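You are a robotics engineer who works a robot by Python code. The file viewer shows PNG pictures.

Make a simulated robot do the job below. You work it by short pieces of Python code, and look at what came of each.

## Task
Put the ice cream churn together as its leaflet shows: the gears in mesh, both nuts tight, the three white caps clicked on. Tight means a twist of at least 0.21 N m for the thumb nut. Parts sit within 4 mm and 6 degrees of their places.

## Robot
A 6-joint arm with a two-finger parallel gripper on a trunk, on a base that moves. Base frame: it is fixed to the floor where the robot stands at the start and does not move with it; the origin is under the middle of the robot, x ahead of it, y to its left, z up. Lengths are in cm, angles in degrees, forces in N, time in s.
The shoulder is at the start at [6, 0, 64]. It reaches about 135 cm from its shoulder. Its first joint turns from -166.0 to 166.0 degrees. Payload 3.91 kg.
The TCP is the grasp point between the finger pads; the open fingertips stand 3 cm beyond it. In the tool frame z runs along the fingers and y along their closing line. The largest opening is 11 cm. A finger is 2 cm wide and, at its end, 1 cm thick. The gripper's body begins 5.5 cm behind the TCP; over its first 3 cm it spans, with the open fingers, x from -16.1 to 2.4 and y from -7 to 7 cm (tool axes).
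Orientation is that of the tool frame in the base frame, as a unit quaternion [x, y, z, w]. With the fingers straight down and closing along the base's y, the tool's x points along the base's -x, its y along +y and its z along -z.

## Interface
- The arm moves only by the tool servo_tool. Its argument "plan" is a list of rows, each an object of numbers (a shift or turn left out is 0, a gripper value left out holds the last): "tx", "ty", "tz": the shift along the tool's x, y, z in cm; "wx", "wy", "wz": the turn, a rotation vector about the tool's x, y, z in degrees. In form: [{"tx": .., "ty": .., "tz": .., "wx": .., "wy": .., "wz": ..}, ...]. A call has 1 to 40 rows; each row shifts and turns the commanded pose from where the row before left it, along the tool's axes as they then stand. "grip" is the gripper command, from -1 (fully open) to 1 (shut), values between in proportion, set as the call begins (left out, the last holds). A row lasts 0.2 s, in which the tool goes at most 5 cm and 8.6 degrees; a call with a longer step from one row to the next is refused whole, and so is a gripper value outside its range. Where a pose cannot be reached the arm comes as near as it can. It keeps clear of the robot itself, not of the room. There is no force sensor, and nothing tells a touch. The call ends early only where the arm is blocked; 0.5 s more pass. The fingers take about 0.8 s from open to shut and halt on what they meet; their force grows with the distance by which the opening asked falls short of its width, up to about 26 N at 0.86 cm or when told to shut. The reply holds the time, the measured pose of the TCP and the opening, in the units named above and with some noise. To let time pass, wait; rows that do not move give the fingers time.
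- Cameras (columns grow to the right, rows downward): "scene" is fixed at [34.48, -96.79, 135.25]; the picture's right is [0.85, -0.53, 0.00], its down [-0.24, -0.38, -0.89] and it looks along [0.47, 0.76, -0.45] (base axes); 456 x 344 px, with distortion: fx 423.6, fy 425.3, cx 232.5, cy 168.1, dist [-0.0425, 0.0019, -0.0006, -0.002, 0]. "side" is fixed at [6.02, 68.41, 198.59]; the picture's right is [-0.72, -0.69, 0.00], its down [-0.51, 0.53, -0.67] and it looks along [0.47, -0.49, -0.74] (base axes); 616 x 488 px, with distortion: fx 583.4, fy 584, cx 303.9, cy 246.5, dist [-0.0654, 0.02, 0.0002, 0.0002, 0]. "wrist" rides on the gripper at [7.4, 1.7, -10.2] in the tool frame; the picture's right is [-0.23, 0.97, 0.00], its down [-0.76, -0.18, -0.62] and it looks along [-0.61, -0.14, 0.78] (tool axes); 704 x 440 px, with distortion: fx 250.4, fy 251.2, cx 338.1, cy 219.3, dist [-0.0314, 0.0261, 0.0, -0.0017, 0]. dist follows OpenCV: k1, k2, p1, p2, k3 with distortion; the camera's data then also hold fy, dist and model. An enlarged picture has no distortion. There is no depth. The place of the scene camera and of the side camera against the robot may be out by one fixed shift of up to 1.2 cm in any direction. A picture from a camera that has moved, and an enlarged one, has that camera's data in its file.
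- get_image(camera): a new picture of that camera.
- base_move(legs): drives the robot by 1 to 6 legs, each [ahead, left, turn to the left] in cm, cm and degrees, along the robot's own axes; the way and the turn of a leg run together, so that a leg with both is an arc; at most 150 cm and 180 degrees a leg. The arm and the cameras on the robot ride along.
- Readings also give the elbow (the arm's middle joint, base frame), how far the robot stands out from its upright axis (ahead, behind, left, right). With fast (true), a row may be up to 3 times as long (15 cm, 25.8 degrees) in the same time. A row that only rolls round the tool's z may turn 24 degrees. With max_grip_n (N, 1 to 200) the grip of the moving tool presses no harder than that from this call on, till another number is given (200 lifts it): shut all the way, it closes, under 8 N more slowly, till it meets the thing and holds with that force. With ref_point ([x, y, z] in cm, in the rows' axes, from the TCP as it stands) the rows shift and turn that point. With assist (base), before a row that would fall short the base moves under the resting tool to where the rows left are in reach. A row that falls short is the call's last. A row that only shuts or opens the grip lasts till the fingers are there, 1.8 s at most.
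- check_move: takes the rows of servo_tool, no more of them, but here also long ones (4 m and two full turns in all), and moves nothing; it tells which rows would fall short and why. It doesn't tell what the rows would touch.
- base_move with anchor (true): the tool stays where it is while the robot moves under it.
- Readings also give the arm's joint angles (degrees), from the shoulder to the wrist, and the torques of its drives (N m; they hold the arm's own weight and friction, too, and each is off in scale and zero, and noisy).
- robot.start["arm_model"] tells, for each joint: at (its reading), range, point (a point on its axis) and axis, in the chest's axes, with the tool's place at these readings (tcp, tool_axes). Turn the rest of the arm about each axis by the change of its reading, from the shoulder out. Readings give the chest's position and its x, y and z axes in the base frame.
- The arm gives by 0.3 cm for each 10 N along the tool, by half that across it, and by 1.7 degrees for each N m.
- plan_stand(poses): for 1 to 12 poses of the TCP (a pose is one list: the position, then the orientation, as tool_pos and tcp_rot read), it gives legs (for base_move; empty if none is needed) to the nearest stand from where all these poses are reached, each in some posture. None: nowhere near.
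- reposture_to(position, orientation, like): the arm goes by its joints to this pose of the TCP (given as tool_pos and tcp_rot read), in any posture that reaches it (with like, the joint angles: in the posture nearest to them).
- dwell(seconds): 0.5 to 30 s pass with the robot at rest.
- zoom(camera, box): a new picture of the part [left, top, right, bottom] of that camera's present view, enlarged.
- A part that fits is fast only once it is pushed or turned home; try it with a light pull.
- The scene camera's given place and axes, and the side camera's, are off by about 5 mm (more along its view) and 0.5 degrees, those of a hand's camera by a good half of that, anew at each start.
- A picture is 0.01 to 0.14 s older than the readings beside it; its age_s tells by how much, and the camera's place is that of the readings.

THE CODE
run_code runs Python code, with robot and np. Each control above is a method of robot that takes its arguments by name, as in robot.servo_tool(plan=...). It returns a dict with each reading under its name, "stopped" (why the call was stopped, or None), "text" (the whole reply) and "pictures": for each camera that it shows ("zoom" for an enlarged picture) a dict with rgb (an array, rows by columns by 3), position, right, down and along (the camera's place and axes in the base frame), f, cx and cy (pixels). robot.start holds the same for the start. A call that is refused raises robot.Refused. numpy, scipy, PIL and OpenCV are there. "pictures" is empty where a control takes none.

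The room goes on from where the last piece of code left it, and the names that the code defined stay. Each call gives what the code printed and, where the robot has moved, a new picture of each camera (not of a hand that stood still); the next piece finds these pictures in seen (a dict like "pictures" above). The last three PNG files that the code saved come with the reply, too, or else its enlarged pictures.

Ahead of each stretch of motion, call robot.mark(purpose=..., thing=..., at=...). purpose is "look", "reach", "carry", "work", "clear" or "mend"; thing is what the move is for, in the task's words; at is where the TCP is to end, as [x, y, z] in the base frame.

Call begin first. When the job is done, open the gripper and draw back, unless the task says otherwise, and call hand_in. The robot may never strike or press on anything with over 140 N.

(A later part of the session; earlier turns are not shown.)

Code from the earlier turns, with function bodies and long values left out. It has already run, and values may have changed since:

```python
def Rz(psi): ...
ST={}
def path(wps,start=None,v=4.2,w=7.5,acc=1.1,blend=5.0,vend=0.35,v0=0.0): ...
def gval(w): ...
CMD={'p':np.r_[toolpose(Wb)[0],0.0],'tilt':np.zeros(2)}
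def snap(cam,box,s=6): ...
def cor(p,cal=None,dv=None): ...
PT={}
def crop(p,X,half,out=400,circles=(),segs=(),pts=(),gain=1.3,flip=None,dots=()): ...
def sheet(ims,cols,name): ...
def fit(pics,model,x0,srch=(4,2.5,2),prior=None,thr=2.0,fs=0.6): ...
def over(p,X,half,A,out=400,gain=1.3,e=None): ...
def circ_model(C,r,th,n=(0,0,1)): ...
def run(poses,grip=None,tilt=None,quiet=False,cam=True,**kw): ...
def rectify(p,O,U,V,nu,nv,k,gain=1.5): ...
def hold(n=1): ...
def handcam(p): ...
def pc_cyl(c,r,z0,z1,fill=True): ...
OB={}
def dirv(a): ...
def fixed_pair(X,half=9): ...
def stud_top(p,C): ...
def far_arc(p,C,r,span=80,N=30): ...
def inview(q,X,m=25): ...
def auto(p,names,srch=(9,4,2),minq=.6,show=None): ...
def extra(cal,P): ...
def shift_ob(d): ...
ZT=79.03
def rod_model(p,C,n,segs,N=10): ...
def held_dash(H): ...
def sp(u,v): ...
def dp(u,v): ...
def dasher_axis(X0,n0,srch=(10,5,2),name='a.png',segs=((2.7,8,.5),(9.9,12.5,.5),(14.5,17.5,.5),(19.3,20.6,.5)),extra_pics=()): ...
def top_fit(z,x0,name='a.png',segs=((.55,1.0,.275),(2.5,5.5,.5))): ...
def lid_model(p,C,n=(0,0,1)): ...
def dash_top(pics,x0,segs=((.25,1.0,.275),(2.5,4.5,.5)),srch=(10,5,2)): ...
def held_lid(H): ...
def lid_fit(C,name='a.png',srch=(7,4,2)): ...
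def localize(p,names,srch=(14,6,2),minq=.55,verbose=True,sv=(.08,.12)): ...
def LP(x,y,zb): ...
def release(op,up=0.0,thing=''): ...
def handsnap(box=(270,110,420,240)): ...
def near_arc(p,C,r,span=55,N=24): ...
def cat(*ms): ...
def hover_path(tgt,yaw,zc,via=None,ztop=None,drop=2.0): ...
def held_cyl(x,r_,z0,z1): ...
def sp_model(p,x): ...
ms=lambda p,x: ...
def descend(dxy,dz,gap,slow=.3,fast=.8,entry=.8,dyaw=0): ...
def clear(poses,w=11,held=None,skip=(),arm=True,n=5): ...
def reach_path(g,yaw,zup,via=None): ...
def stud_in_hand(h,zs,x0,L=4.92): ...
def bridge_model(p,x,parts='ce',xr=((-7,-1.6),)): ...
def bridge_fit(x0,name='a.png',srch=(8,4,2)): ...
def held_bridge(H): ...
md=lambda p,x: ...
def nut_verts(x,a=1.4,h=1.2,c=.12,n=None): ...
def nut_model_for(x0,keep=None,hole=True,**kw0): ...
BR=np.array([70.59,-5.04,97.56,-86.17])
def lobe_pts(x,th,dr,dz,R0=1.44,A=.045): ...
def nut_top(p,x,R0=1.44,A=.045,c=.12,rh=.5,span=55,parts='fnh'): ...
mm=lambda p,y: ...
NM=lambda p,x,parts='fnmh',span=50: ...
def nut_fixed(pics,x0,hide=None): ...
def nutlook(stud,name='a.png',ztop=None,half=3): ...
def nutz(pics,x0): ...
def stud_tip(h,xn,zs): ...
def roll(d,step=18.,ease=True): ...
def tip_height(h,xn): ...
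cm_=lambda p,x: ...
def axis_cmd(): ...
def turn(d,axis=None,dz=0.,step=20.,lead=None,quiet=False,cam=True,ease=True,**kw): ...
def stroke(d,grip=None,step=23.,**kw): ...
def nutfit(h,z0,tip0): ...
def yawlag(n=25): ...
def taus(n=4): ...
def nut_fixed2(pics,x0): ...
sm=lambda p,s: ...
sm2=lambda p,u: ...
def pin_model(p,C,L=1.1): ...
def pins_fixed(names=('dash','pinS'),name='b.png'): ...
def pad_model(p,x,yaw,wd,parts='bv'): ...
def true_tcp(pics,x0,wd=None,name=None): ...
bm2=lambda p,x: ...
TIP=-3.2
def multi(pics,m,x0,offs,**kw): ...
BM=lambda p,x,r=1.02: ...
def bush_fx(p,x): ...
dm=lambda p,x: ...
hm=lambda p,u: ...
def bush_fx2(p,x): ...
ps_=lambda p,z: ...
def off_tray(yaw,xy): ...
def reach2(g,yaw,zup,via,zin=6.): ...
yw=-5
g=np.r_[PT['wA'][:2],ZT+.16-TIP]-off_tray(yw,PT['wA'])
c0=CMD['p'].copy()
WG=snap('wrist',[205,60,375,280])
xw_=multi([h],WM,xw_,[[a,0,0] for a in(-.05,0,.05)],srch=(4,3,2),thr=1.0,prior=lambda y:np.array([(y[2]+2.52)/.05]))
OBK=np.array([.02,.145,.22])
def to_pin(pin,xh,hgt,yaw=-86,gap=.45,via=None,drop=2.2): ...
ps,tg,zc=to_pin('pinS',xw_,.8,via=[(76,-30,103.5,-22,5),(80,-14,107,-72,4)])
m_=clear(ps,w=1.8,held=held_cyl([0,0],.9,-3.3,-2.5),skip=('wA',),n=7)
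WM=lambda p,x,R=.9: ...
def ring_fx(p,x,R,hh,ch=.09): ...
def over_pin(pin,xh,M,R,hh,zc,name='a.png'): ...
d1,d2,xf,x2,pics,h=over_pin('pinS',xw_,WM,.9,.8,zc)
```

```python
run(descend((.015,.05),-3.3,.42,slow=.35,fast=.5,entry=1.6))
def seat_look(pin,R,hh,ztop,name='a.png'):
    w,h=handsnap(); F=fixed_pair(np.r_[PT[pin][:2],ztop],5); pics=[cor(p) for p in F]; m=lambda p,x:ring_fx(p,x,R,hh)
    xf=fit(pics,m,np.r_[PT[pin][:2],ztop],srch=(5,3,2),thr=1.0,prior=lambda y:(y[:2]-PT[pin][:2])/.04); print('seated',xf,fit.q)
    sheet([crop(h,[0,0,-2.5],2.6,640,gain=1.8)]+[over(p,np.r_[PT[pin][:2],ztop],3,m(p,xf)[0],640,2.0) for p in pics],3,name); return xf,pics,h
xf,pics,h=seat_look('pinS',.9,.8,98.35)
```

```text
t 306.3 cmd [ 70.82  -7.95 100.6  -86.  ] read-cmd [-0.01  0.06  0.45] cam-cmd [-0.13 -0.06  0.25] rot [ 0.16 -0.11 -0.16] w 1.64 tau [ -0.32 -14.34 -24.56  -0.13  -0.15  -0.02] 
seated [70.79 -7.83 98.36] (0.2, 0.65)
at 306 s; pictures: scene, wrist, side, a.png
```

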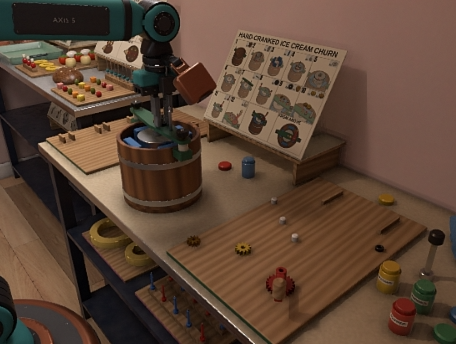

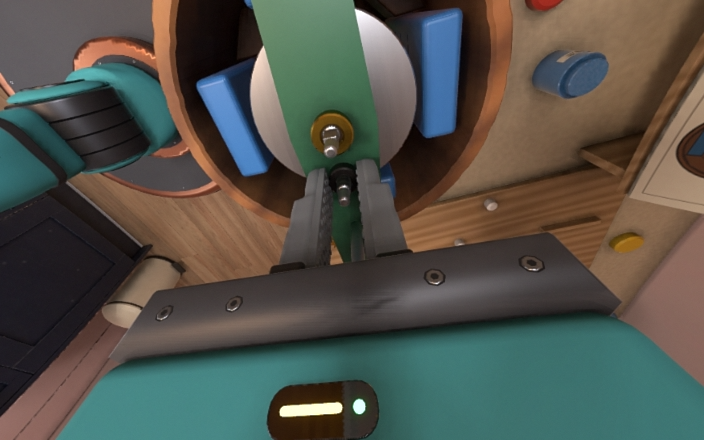

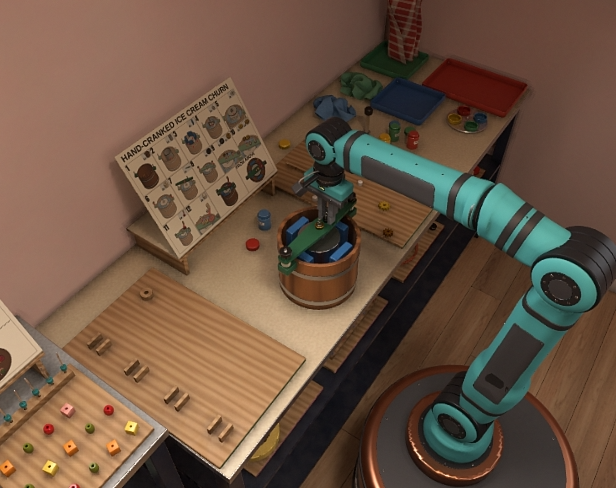

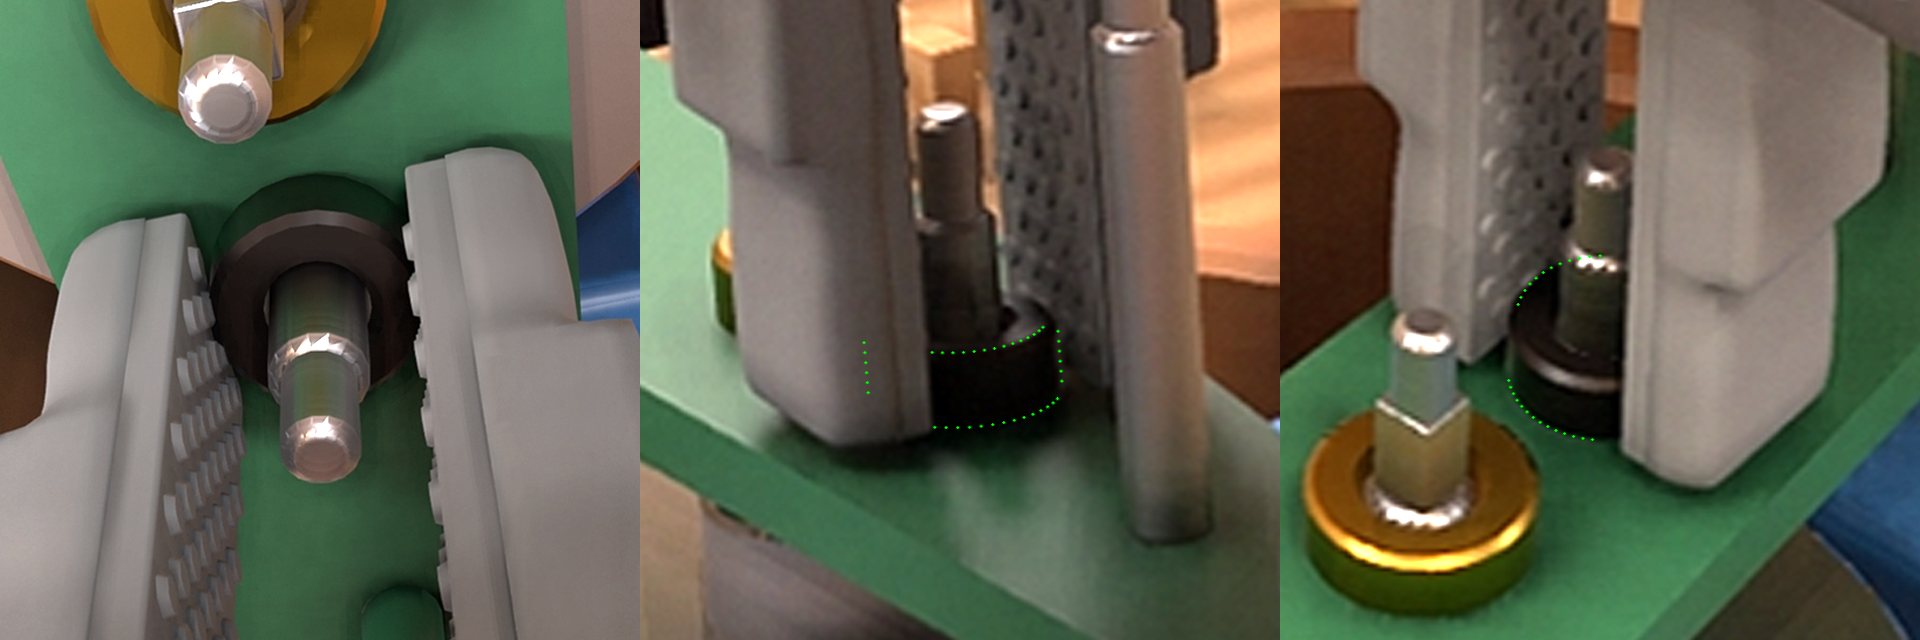

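```python
OB['wA']=pc_cyl(PT['pinS'][:2],.9,97.6,98.35)
yw=-10; g=np.r_[PT['wB'][:2]-np.array([-.2,.05]),82.21]
ps=reach2(g,yw,106.5,[(80,-13,107,-72,4),(92,-40,100,-25,8)],zin=8)
m_=clear(ps,w=3.2,skip=('wA','pinS','bridge'),n=7)
if m_>2.5:
    release(3.2,0,'black washer')
    robot.mark(purpose='reach',thing='second black washer',at=list(g))
    run(ps)
    w,h=handsnap()
    xw_=multi([h],WM,[0,0,-2.53],[[a,b,0] for a in(-.15,0,.15) for b in(-.1,.1)],srch=(6,3,2),thr=1.0,prior=lambda y:np.array([(y[2]+2.53)/.08])); print('washer in hand',xw_,fit.q)
    F=fixed_pair(PT['wB'],4); pics=[cor(p) for p in F]
    sheet([over(h,xw_,2.2,WM(h,xw_)[0],640,2.2)]+[crop(p,PT['wB'],3,640,gain=2.0) for p in pics],3,'a.png')
```

```text
rows 23 clear: [('finger', 'wB', 0.63, 22.5), ('body', 'jars', 0.64, 21.5), ('finger', 'pinL', 0.89, 5.0), ('finger', 'bush', 1.4, 0.0), ('finger', 'dash', 2.04, 0.0), ('finger', 'lid', 2.44, 0.0), ('body', 'pinL', 2.95, 0.0)] | body/arm [('body', 'jars', 0.6), ('body', 'pinL', 3.0), ('body', 'dash', 5.8)]
at 306 s; pictures: none, as the robot has not moved
```

```python
c0=CMD['p'].copy()
for y_ in(-170,-150,-135,-120,-45,-35,-25,20,40,50,60,70,80,94):
    CMD['p']=np.r_[g+[0,0,1],y_]; print(y_,end=' '); clear([np.r_[g,y_]],w=3.2,skip=('wB',),n=0,arm=False)
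CMD['p']=c0
X=np.array([101.3,-62.5,87.5]); F=fixed_pair(X-[0,0,3],10)
sheet([crop(cor(p),X-[0,0,3],9,800,gain=2.0,circles=[(np.array([101.3,-62.5,89.5]),1.6)]) for p in F],2,'a.png')
J=OB['jars']; print(J[J[:,2]>89].mean(0),np.ptp(J[J[:,2]>89],axis=0))
```

```text
-170 rows 1 clear: [] | body/arm [('body', 'jars', 1.5), ('body', 'crank', 8.2), ('body', 'cap3', 11.7)]
-150 rows 1 clear: [] | body/arm [('body', 'jars', 1.1), ('body', 'crank', 10.7), ('body', 'cap3', 12.1)]
-135 rows 1 clear: [] | body/arm [('body', 'jars', 0.2), ('body', 'cap3', 12.7), ('body', 'crank', 14.2)]
-120 rows 1 clear: [] | body/arm [('body', 'jars', 1.2), ('body', 'cap3', 12.4), ('body', 'wall', 15.3)]
-45 rows 1 clear: [] | body/arm [('body', 'jars', -0.4), ('body', 'cap3', 11.4), ('body', 'cap2', 13.2)]
-35 rows 1 clear: [] | body/arm [('body', 'jars', 1.0), ('body', 'cap3', 11.3), ('body', 'cap2', 12.6)]
-25 rows 1 clear: [] | body/arm [('body', 'jars', 0.4), ('body', 'cap3', 11.0), ('body', 'wall', 12.0)]
20 rows 1 clear: [] | body/arm [('body', 'jars', 1.4), ('body', 'wall', 11.2), ('body', 'crank', 12.4)]
40 rows 1 clear: [] | body/arm [('body', 'jars', 1.3), ('body', 'wall', 11.8), ('body', 'cap3', 12.6)]
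50 rows 1 clear: [] | body/arm [('body', 'jars', 2.2), ('body', 'cap3', 12.7), ('body', 'wall', 12.8)]
60 rows 1 clear: [] | body/arm [('body', 'jars', 2.5), ('body', 'cap3', 12.3), ('body', 'wall', 14.4)]
70 rows 1 clear: [] | body/arm [('body', 'jars', 1.3), ('body', 'cap3', 11.8), ('body', 'cap2', 14.0)]
80 rows 1 clear: [] | body/arm [('body', 'jars', 0.8), ('body', 'cap3', 11.6), ('body', 'cap2', 11.9)]
94 rows 1 clear: [] | body/arm [('body', 'jars', 0.8), ('body', 'cap2', 9.4), ('body', 'cap3', 10.4)]
[101.24 -62.48  89.56] [3.18 3.19 0.  ]
at 306 s; pictures: a.png
```

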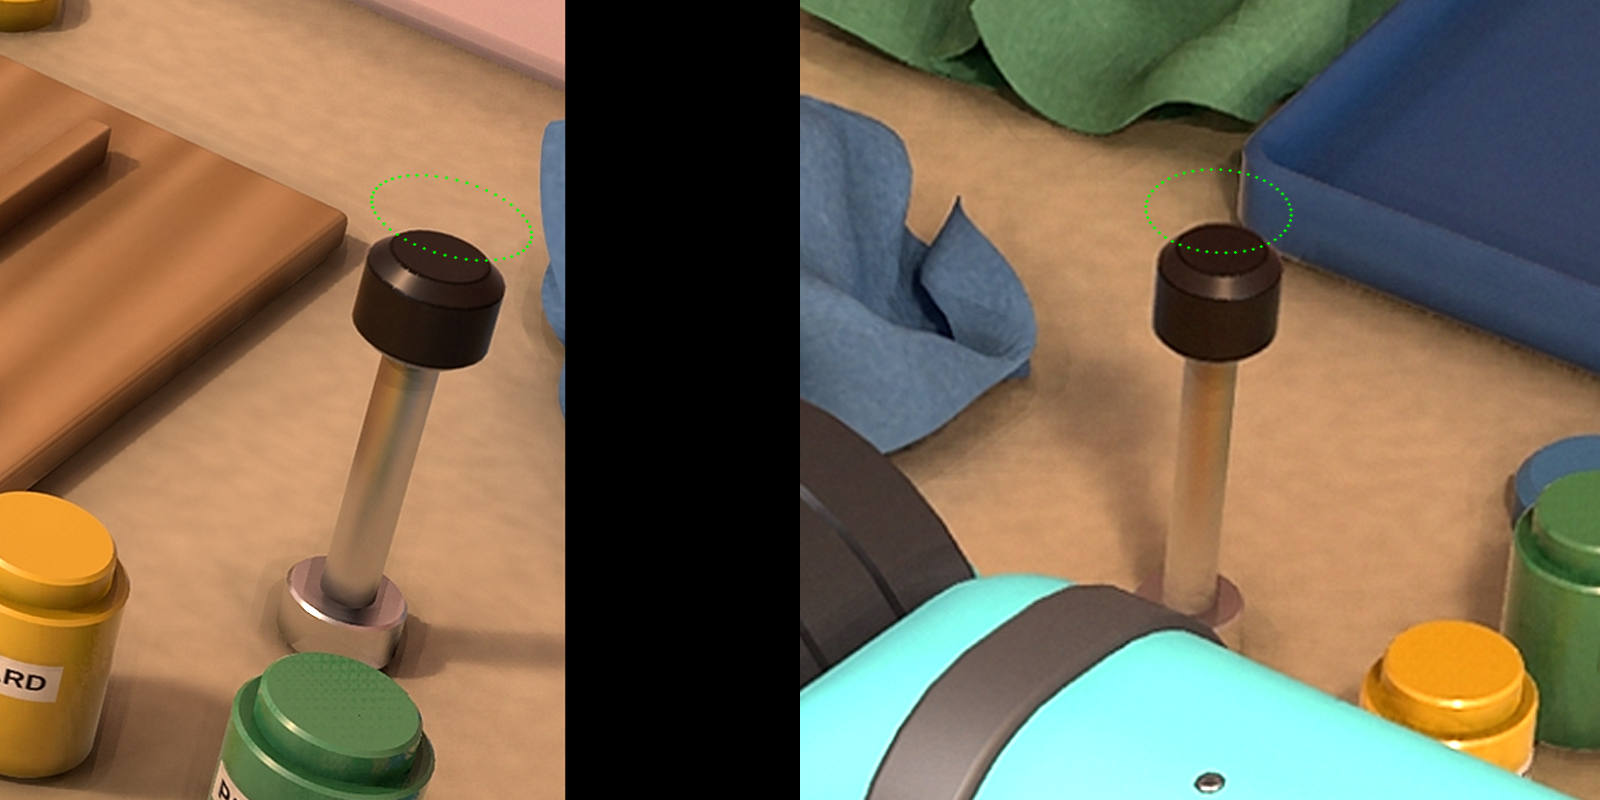

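```python
J=OB['jars']; mk=np.hypot(J[:,0]-101.3,J[:,1]+62.5)<2.2; OB['jars']=np.vstack([J[~mk],pc_cyl([101.3,-62.5],1.42,79,88.6)])
yw=15; g=np.r_[PT['wB'][:2]-np.array([-.22,.04]),82.21]
ps=reach2(g,yw,106.8,[(79,-9.5,107.3,-74,4),(93,-39,100,-8,8)],zin=8)
m_=clear(ps,w=3.2,skip=('wA','pinS','bridge'),n=7)
if m_>1.5:
    release(3.2,0,'black washer')
    robot.mark(purpose='reach',thing='second black washer',at=list(g))
    run(ps)
    w,h=handsnap()
    xw_=multi([h],WM,[0,0,-2.53],[[a,b,0] for a in(-.15,0,.15) for b in(-.1,.1)],srch=(6,3,2),thr=1.0,prior=lambda y:np.array([(y[2]+2.53)/.08])); print('washer in hand',xw_,fit.q)
    F=fixed_pair(PT['wB'],4); pics=[cor(p) for p in F]
    sheet([over(h,xw_,2.2,WM(h,xw_)[0],640,2.2)]+[crop(p,PT['wB'],3,640,gain=2.0) for p in pics],3,'a.png')
```

```text
rows 24 clear: [('finger', 'wB', 0.69, 23.5), ('finger', 'bush', 1.4, 0.0), ('body', 'jars', 1.68, 23.5), ('finger', 'pinL', 1.77, 5.0), ('finger', 'dash', 2.04, 0.0), ('finger', 'lid', 2.44, 0.0), ('body', 'pinL', 2.95, 0.0)] | body/arm [('body', 'jars', 1.7), ('body', 'pinL', 3.0), ('body', 'dash', 5.8)]
t 312.7 cmd [ 98.93 -52.68  82.21  15.  ] read-cmd [-0.15 -0.05  0.08] cam-cmd [-0.15  0.01  0.  ] rot [ 0.16 -0.1  -0.14] w 3.16 tau [ -0.26 -57.22 -24.82   0.25  -0.21   0.03] 
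washer in hand [-0.07  0.02 -2.44] (0.57, 0.7)
at 313 s; pictures: scene, wrist, side, a.png
```

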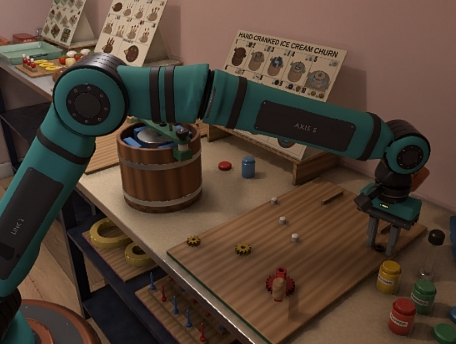

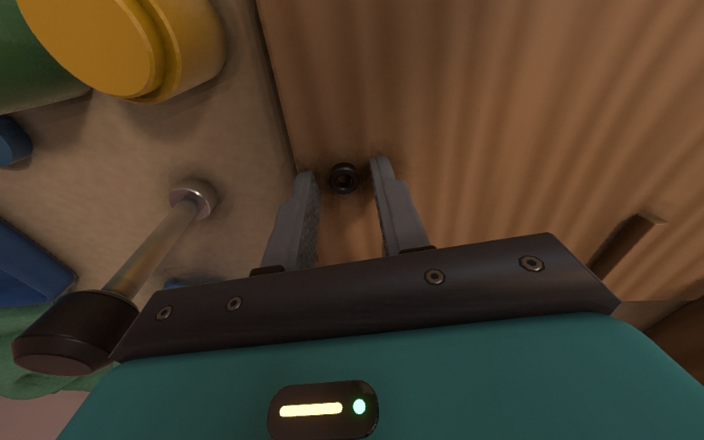

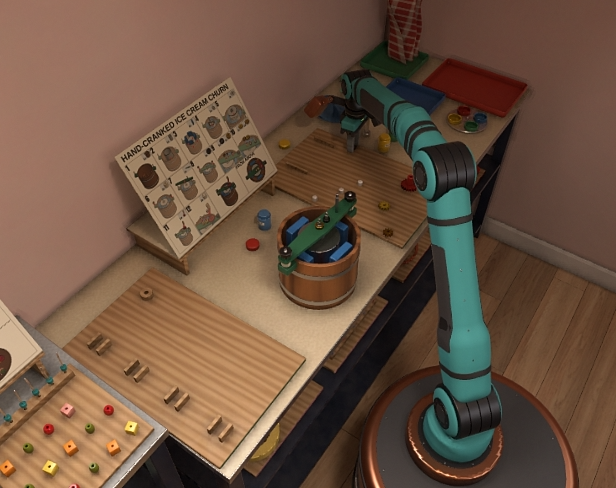

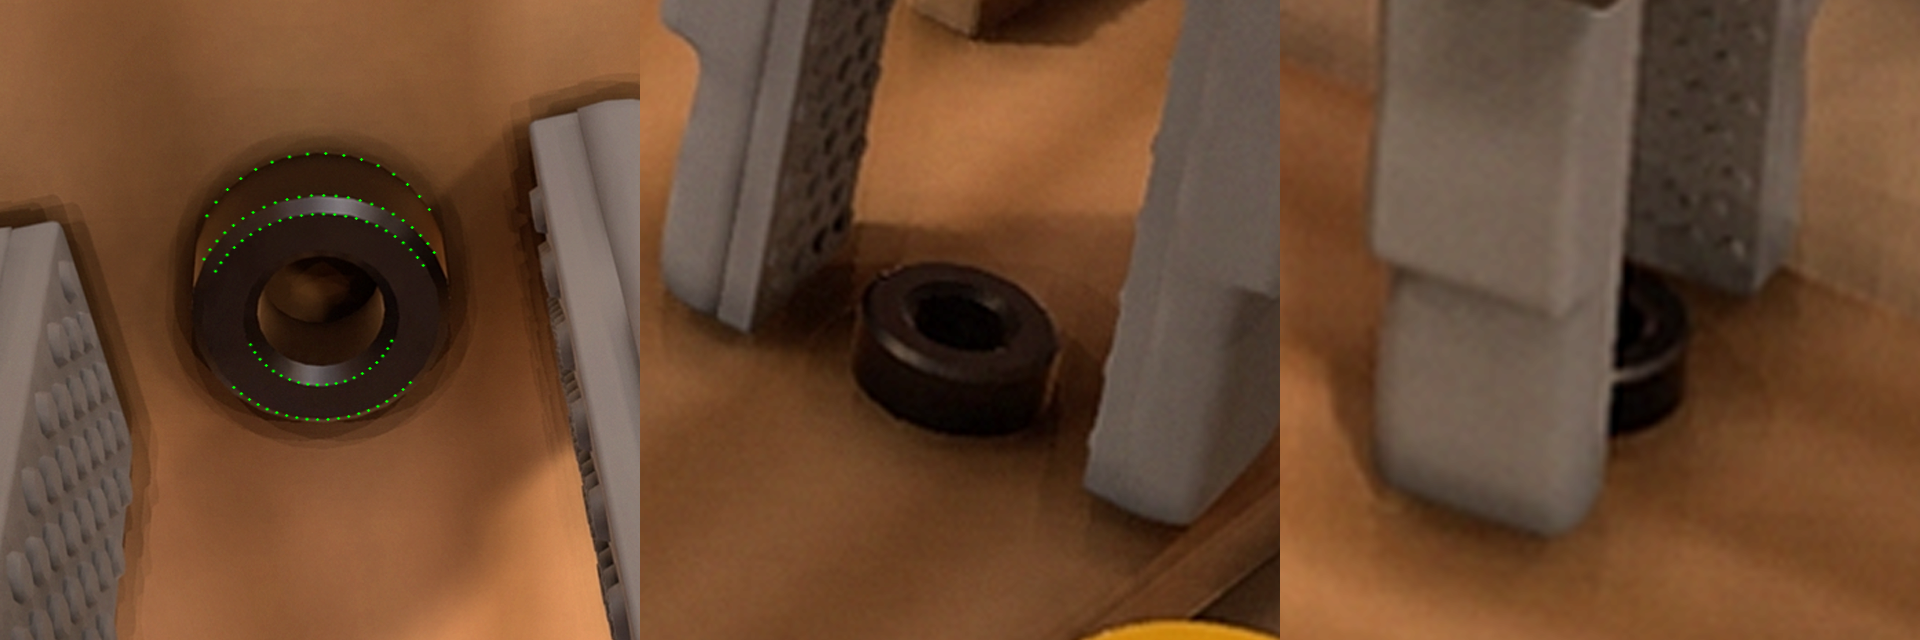

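```python
run(hold(),grip=0)
w,h=handsnap()
xw_=multi([h],WM,xw_,[[a,0,0] for a in(-.05,0,.05)],srch=(4,3,2),thr=1.0,prior=lambda y:np.array([(y[2]+2.47)/.04])); print('washer in hand',xw_,fit.q)
OBK=np.array([.0,.11,.22])
ps,tg,zc=to_pin('pinL',xw_,.8,via=[(88,-32,106,-35,8)],drop=1.8)
m_=clear(ps,w=1.8,held=held_cyl([0,0],.9,-3.3,-2.5),skip=('wB',),n=7)
if m_>1.5 and ST['w']>1.4:
    robot.mark(purpose='carry',thing='second black washer',at=[PT['pinL'][0],PT['pinL'][1],100.85])
    run(ps)
    d1,d2,xf,x2,pics,h=over_pin('pinL',xw_,WM,.9,.8,zc)
```

```text
t 313.3 cmd [ 98.93 -52.68  82.21  15.  ] read-cmd [-0.14  0.07  0.16] cam-cmd [-0.19  0.09  0.03] rot [ 0.15 -0.13 -0.28] w 1.71 tau [  0.28 -56.82 -24.84   0.17  -0.1   -0.04] 
washer in hand [-0.07 -0.01 -2.45] (0.43, 0.59)
rows 22 clear: [('held', 'pinL', 0.44, 22.0), ('finger', 'pinL', 0.87, 22.0), ('body', 'jars', 1.68, 0.0), ('held', 'pinS', 4.49, 22.0), ('finger', 'pinS', 4.74, 22.0), ('held', 'nutA', 5.18, 22.0), ('finger', 'nutA', 5.42, 22.0)] | body/arm [('body', 'jars', 1.7), ('body', 'pinL', 9.2), ('arm', 'jars', 11.1)]
t 319.1 cmd [ 71.1  -11.97 106.89 -86.  ] read-cmd [-0.07  0.13  0.31] cam-cmd [ 0.07 -0.02  0.19] rot [ 0.14 -0.12 -0.05] w 1.71 tau [ -0.15 -14.9  -24.38  -0.15  -0.06  -0.07] 
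in hand [-0.06 -0.02 -2.45] (0.63, 0.71)
fixed [ 71.13 -11.79 104.59] (0.13, 0.71)
pin [ 71.07 -11.79] (0.29, 0.8)
pin in hand [-0.01 -0.09] (0.23, 0.8)
shift fixed [-0.06  0.  ] wrist [-0.07 -0.06] top above pin 1.18
at 319 s; pictures: scene, wrist, side, a.png
```

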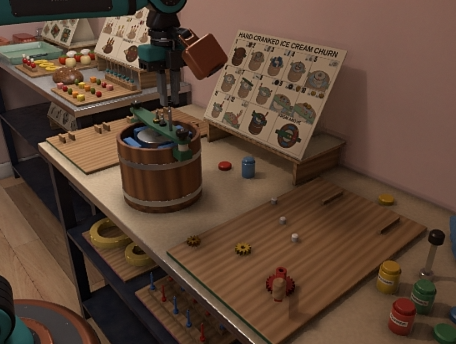

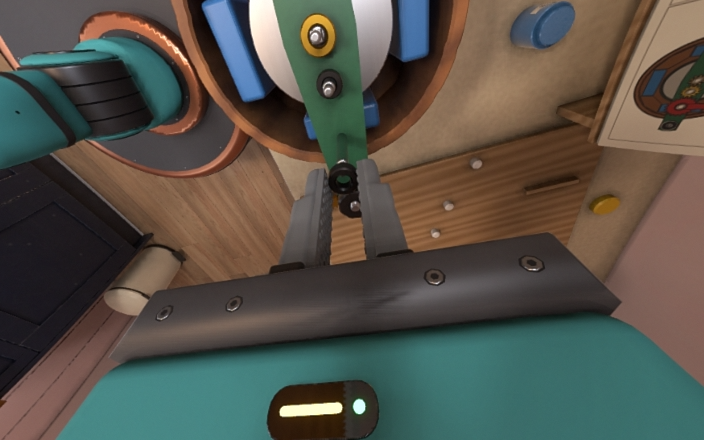

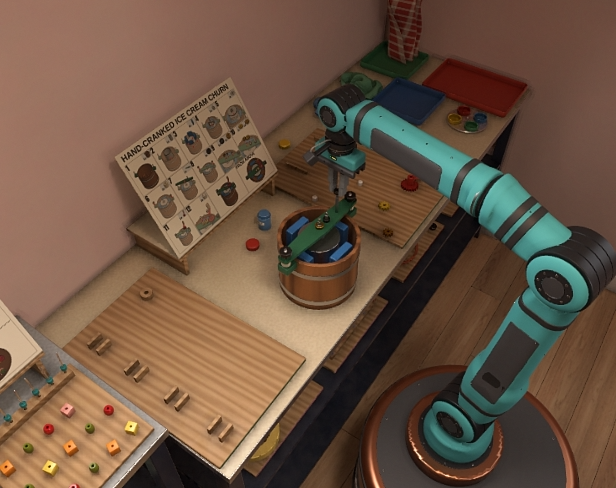

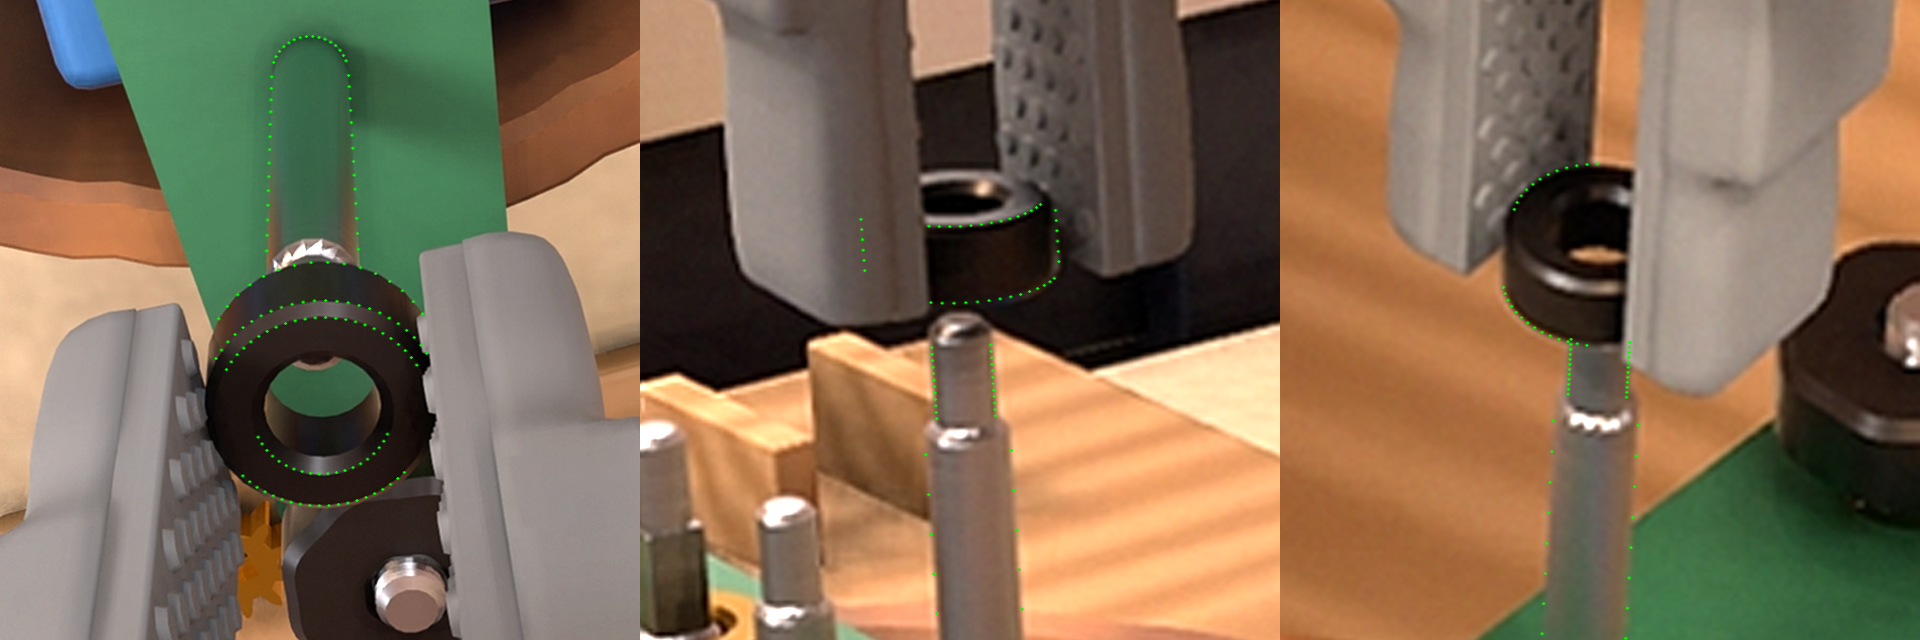

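```python
run(descend((-.06,-.02),-6.24,.36,slow=.35,fast=.9,entry=1.6))
xf,pics,h=seat_look('pinL',.9,.8,98.35)
```

```text
t 322.1 cmd [ 71.04 -11.99 100.65 -86.  ] read-cmd [-0.1   0.09  0.33] cam-cmd [-0.12  0.05  0.19] rot [ 0.18 -0.1  -0.21] w 1.71 tau [  0.57 -15.43 -23.5   -0.43   0.6    0.01] 
seated [ 71.05 -11.84  98.39] (0.2, 0.7)
at 322 s; pictures: scene, wrist, side, a.png
```

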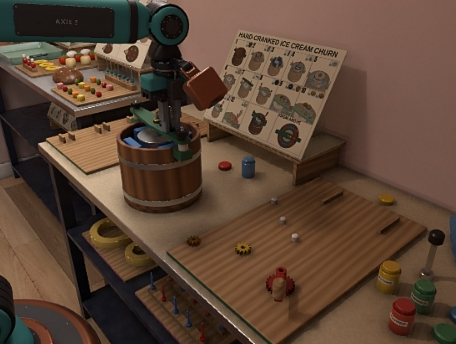

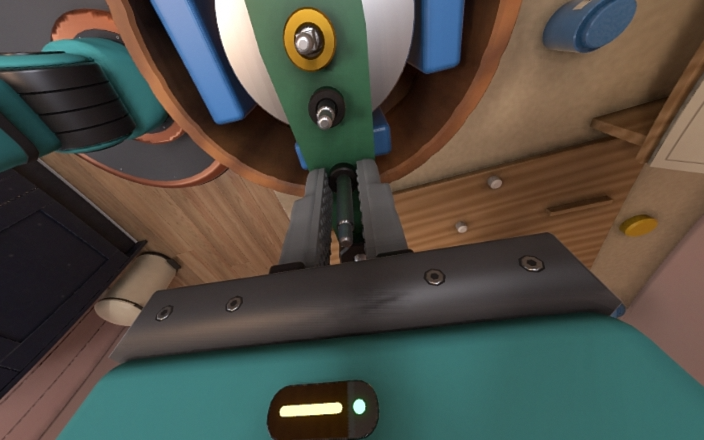

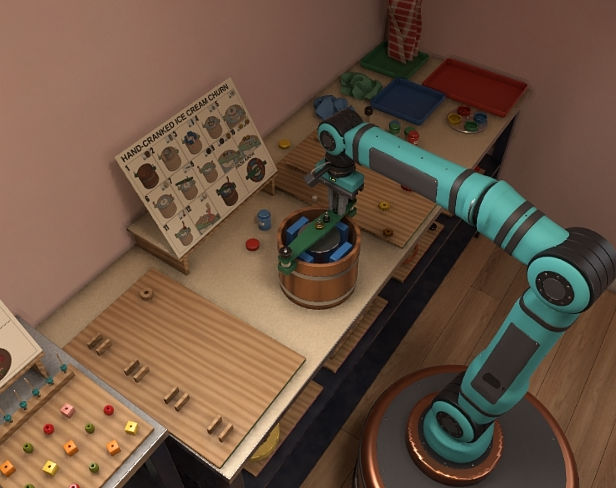

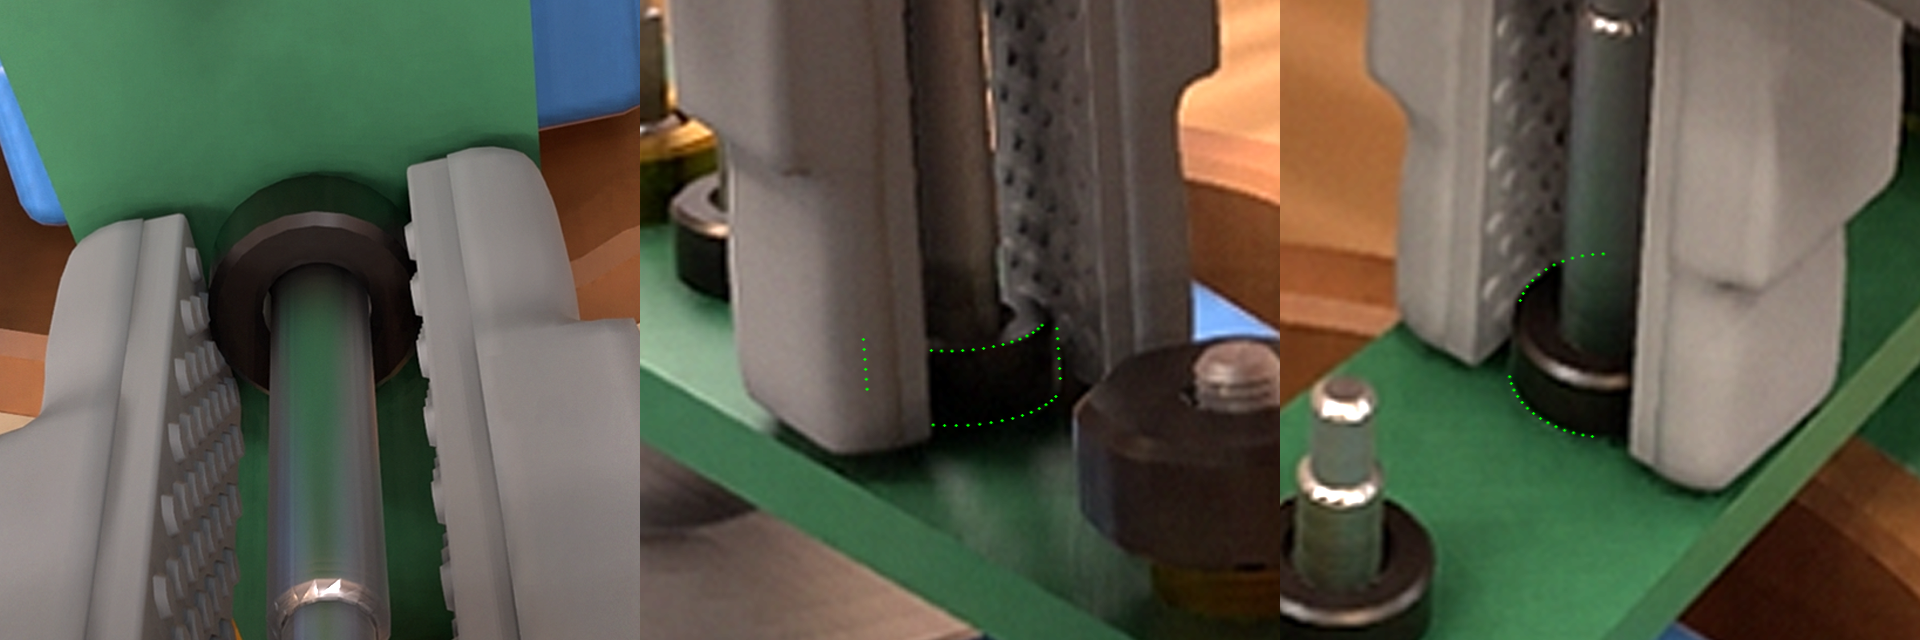

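```python
WD=snap('wrist',[250,0,370,140]); hD=handcam(WD)
# top view of the dasher square in the hand frame
ztop_h=99.37-(98.39+2.45)
Xd=np.r_[Rz(86).apply(np.r_[BR[:2]-np.array([71.05,-11.84]),0])[:2]+[-.06,-.02],ztop_h]; print(Xd)
im1=crop(hD,Xd,1.6,640,gain=1.6)
hG=handcam(WG); cG=WG['cmd']
def inh(X,c,off): return Rz(-c[3]).apply(np.array(X)-c[:3]-off)
offG=np.r_[PT['wA'][:2]-Rz(-5).apply([-.04,-.02,0])[:2]-cG[:2],.17]; print(offG)
Xs=inh(np.r_[PT['gsq'][:2],80.03],cG,offG); Xr=inh(np.r_[PT['grd'][:2],80.03],cG,offG); print(Xs,Xr)
im2=rectify(hG,Xs+[-2,2,0],[1,0,0],[0,-1,0],4,4,160,1.8); im3=rectify(hG,Xr+[-2,2,0],[1,0,0],[0,-1,0],4,4,160,1.8)
sheet([im1,im2,im3],3,'a.png')
sheet([crop(hG,Xs,2.2,800,gain=1.8),crop(hG,Xr,2.2,800,gain=1.8)],2,'b.png')
```

```text
[-6.86  0.03 -1.47]
[-0.13  0.06  0.17]
[-4.19 -0.98 -2.29] [ 3.95 -8.06 -2.29]
at 322 s; pictures: a.png, b.png
```

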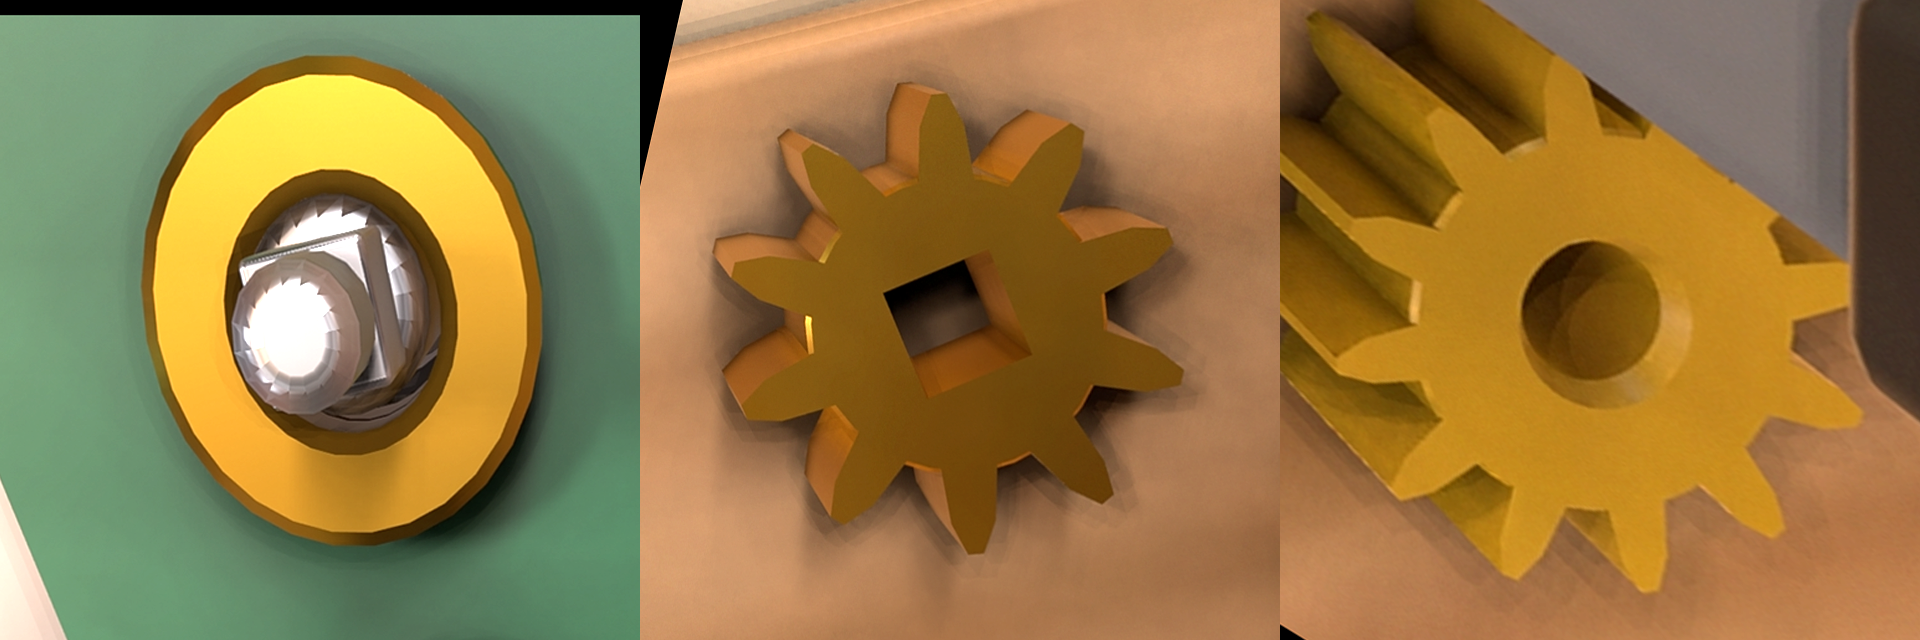

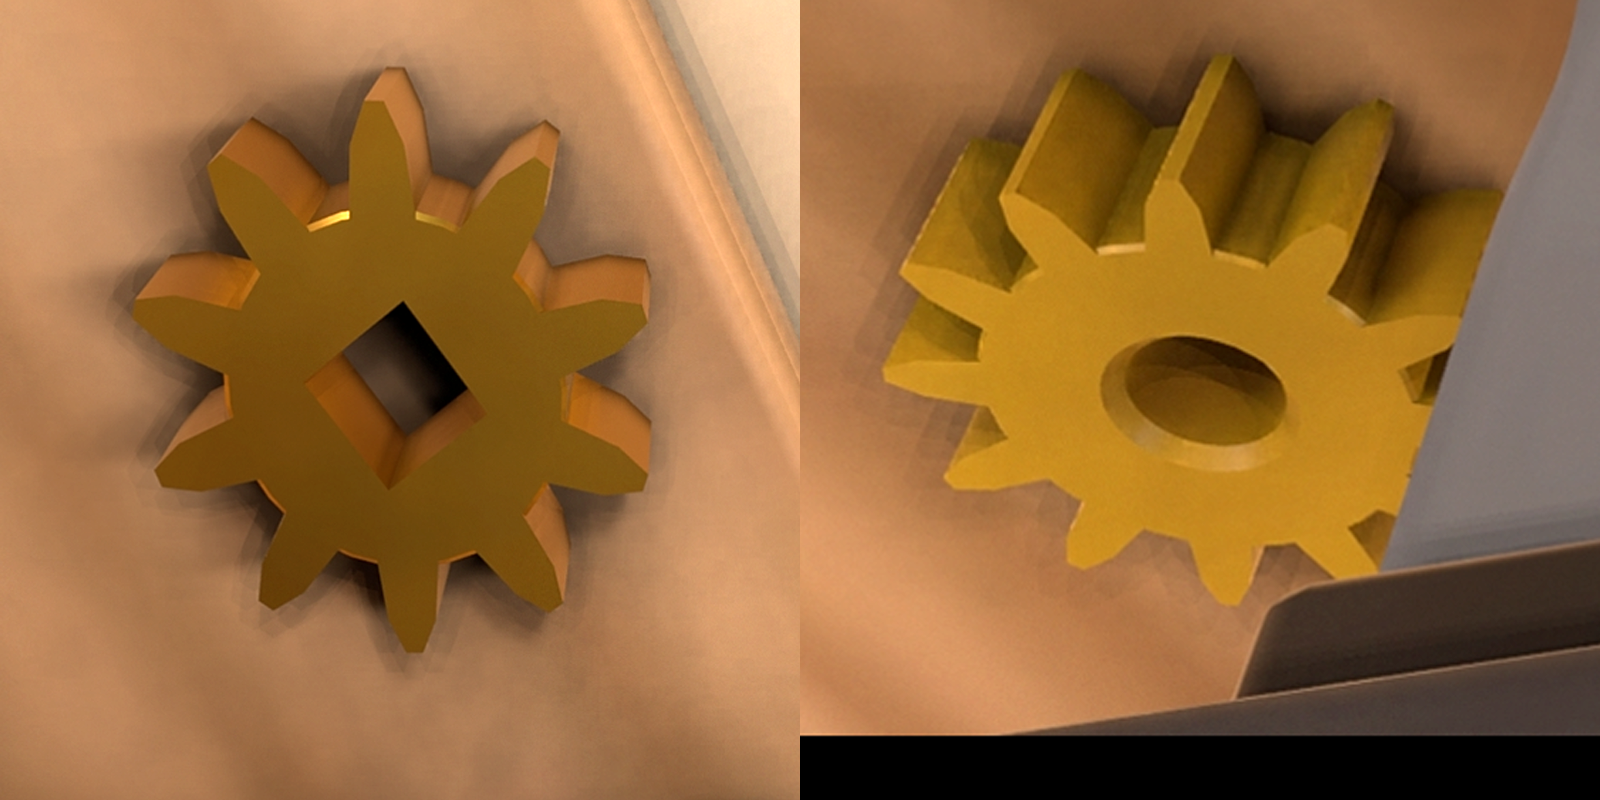

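```python
def sq_model(C,a,s,sides=(0,1,2,3),t=(-.7,.7),N=8):
    A=[];B=[];O=[]
    for k in sides:
        n=np.r_[dirv(a+90*k),0]; e=np.r_[dirv(a+90*k+90),0]; P=np.array(C)+n*s/2+np.outer(np.linspace(t[0],t[1],N)*s/2,e)
        A.append(P); B.append(P+e*1e-3); O.append(np.tile(n,(N,1)))
    return np.vstack(A),np.vstack(B),np.vstack(O)
imr=rectify(hD,Xd+[-1,1,0],[1,0,0],[0,-1,0],2,2,400,1.3)
F=fixed_pair(np.r_[BR[:2],99.0],3); pD=[cor(p) for p in F]
FC=fixed_pair(PT['crank']-[1,1,1],7); pC=[cor(p) for p in FC]
imc=[rectify(p,np.r_[PT['crank'][:2],80.03]+[-7,4,0],[1,0,0],[0,-1,0],11,11,72,2.0) for p in pC]
sheet([imr]+[crop(p,np.r_[BR[:2],99.2],1.6,800,gain=2.0) for p in pD[:1]],2,'a.png')
sheet(imc+[crop(p,PT['crank']-[1.5,1.5,0],6,792,gain=2.0) for p in pC],2,'b.png')
```

```text
at 322 s; pictures: a.png, b.png
```

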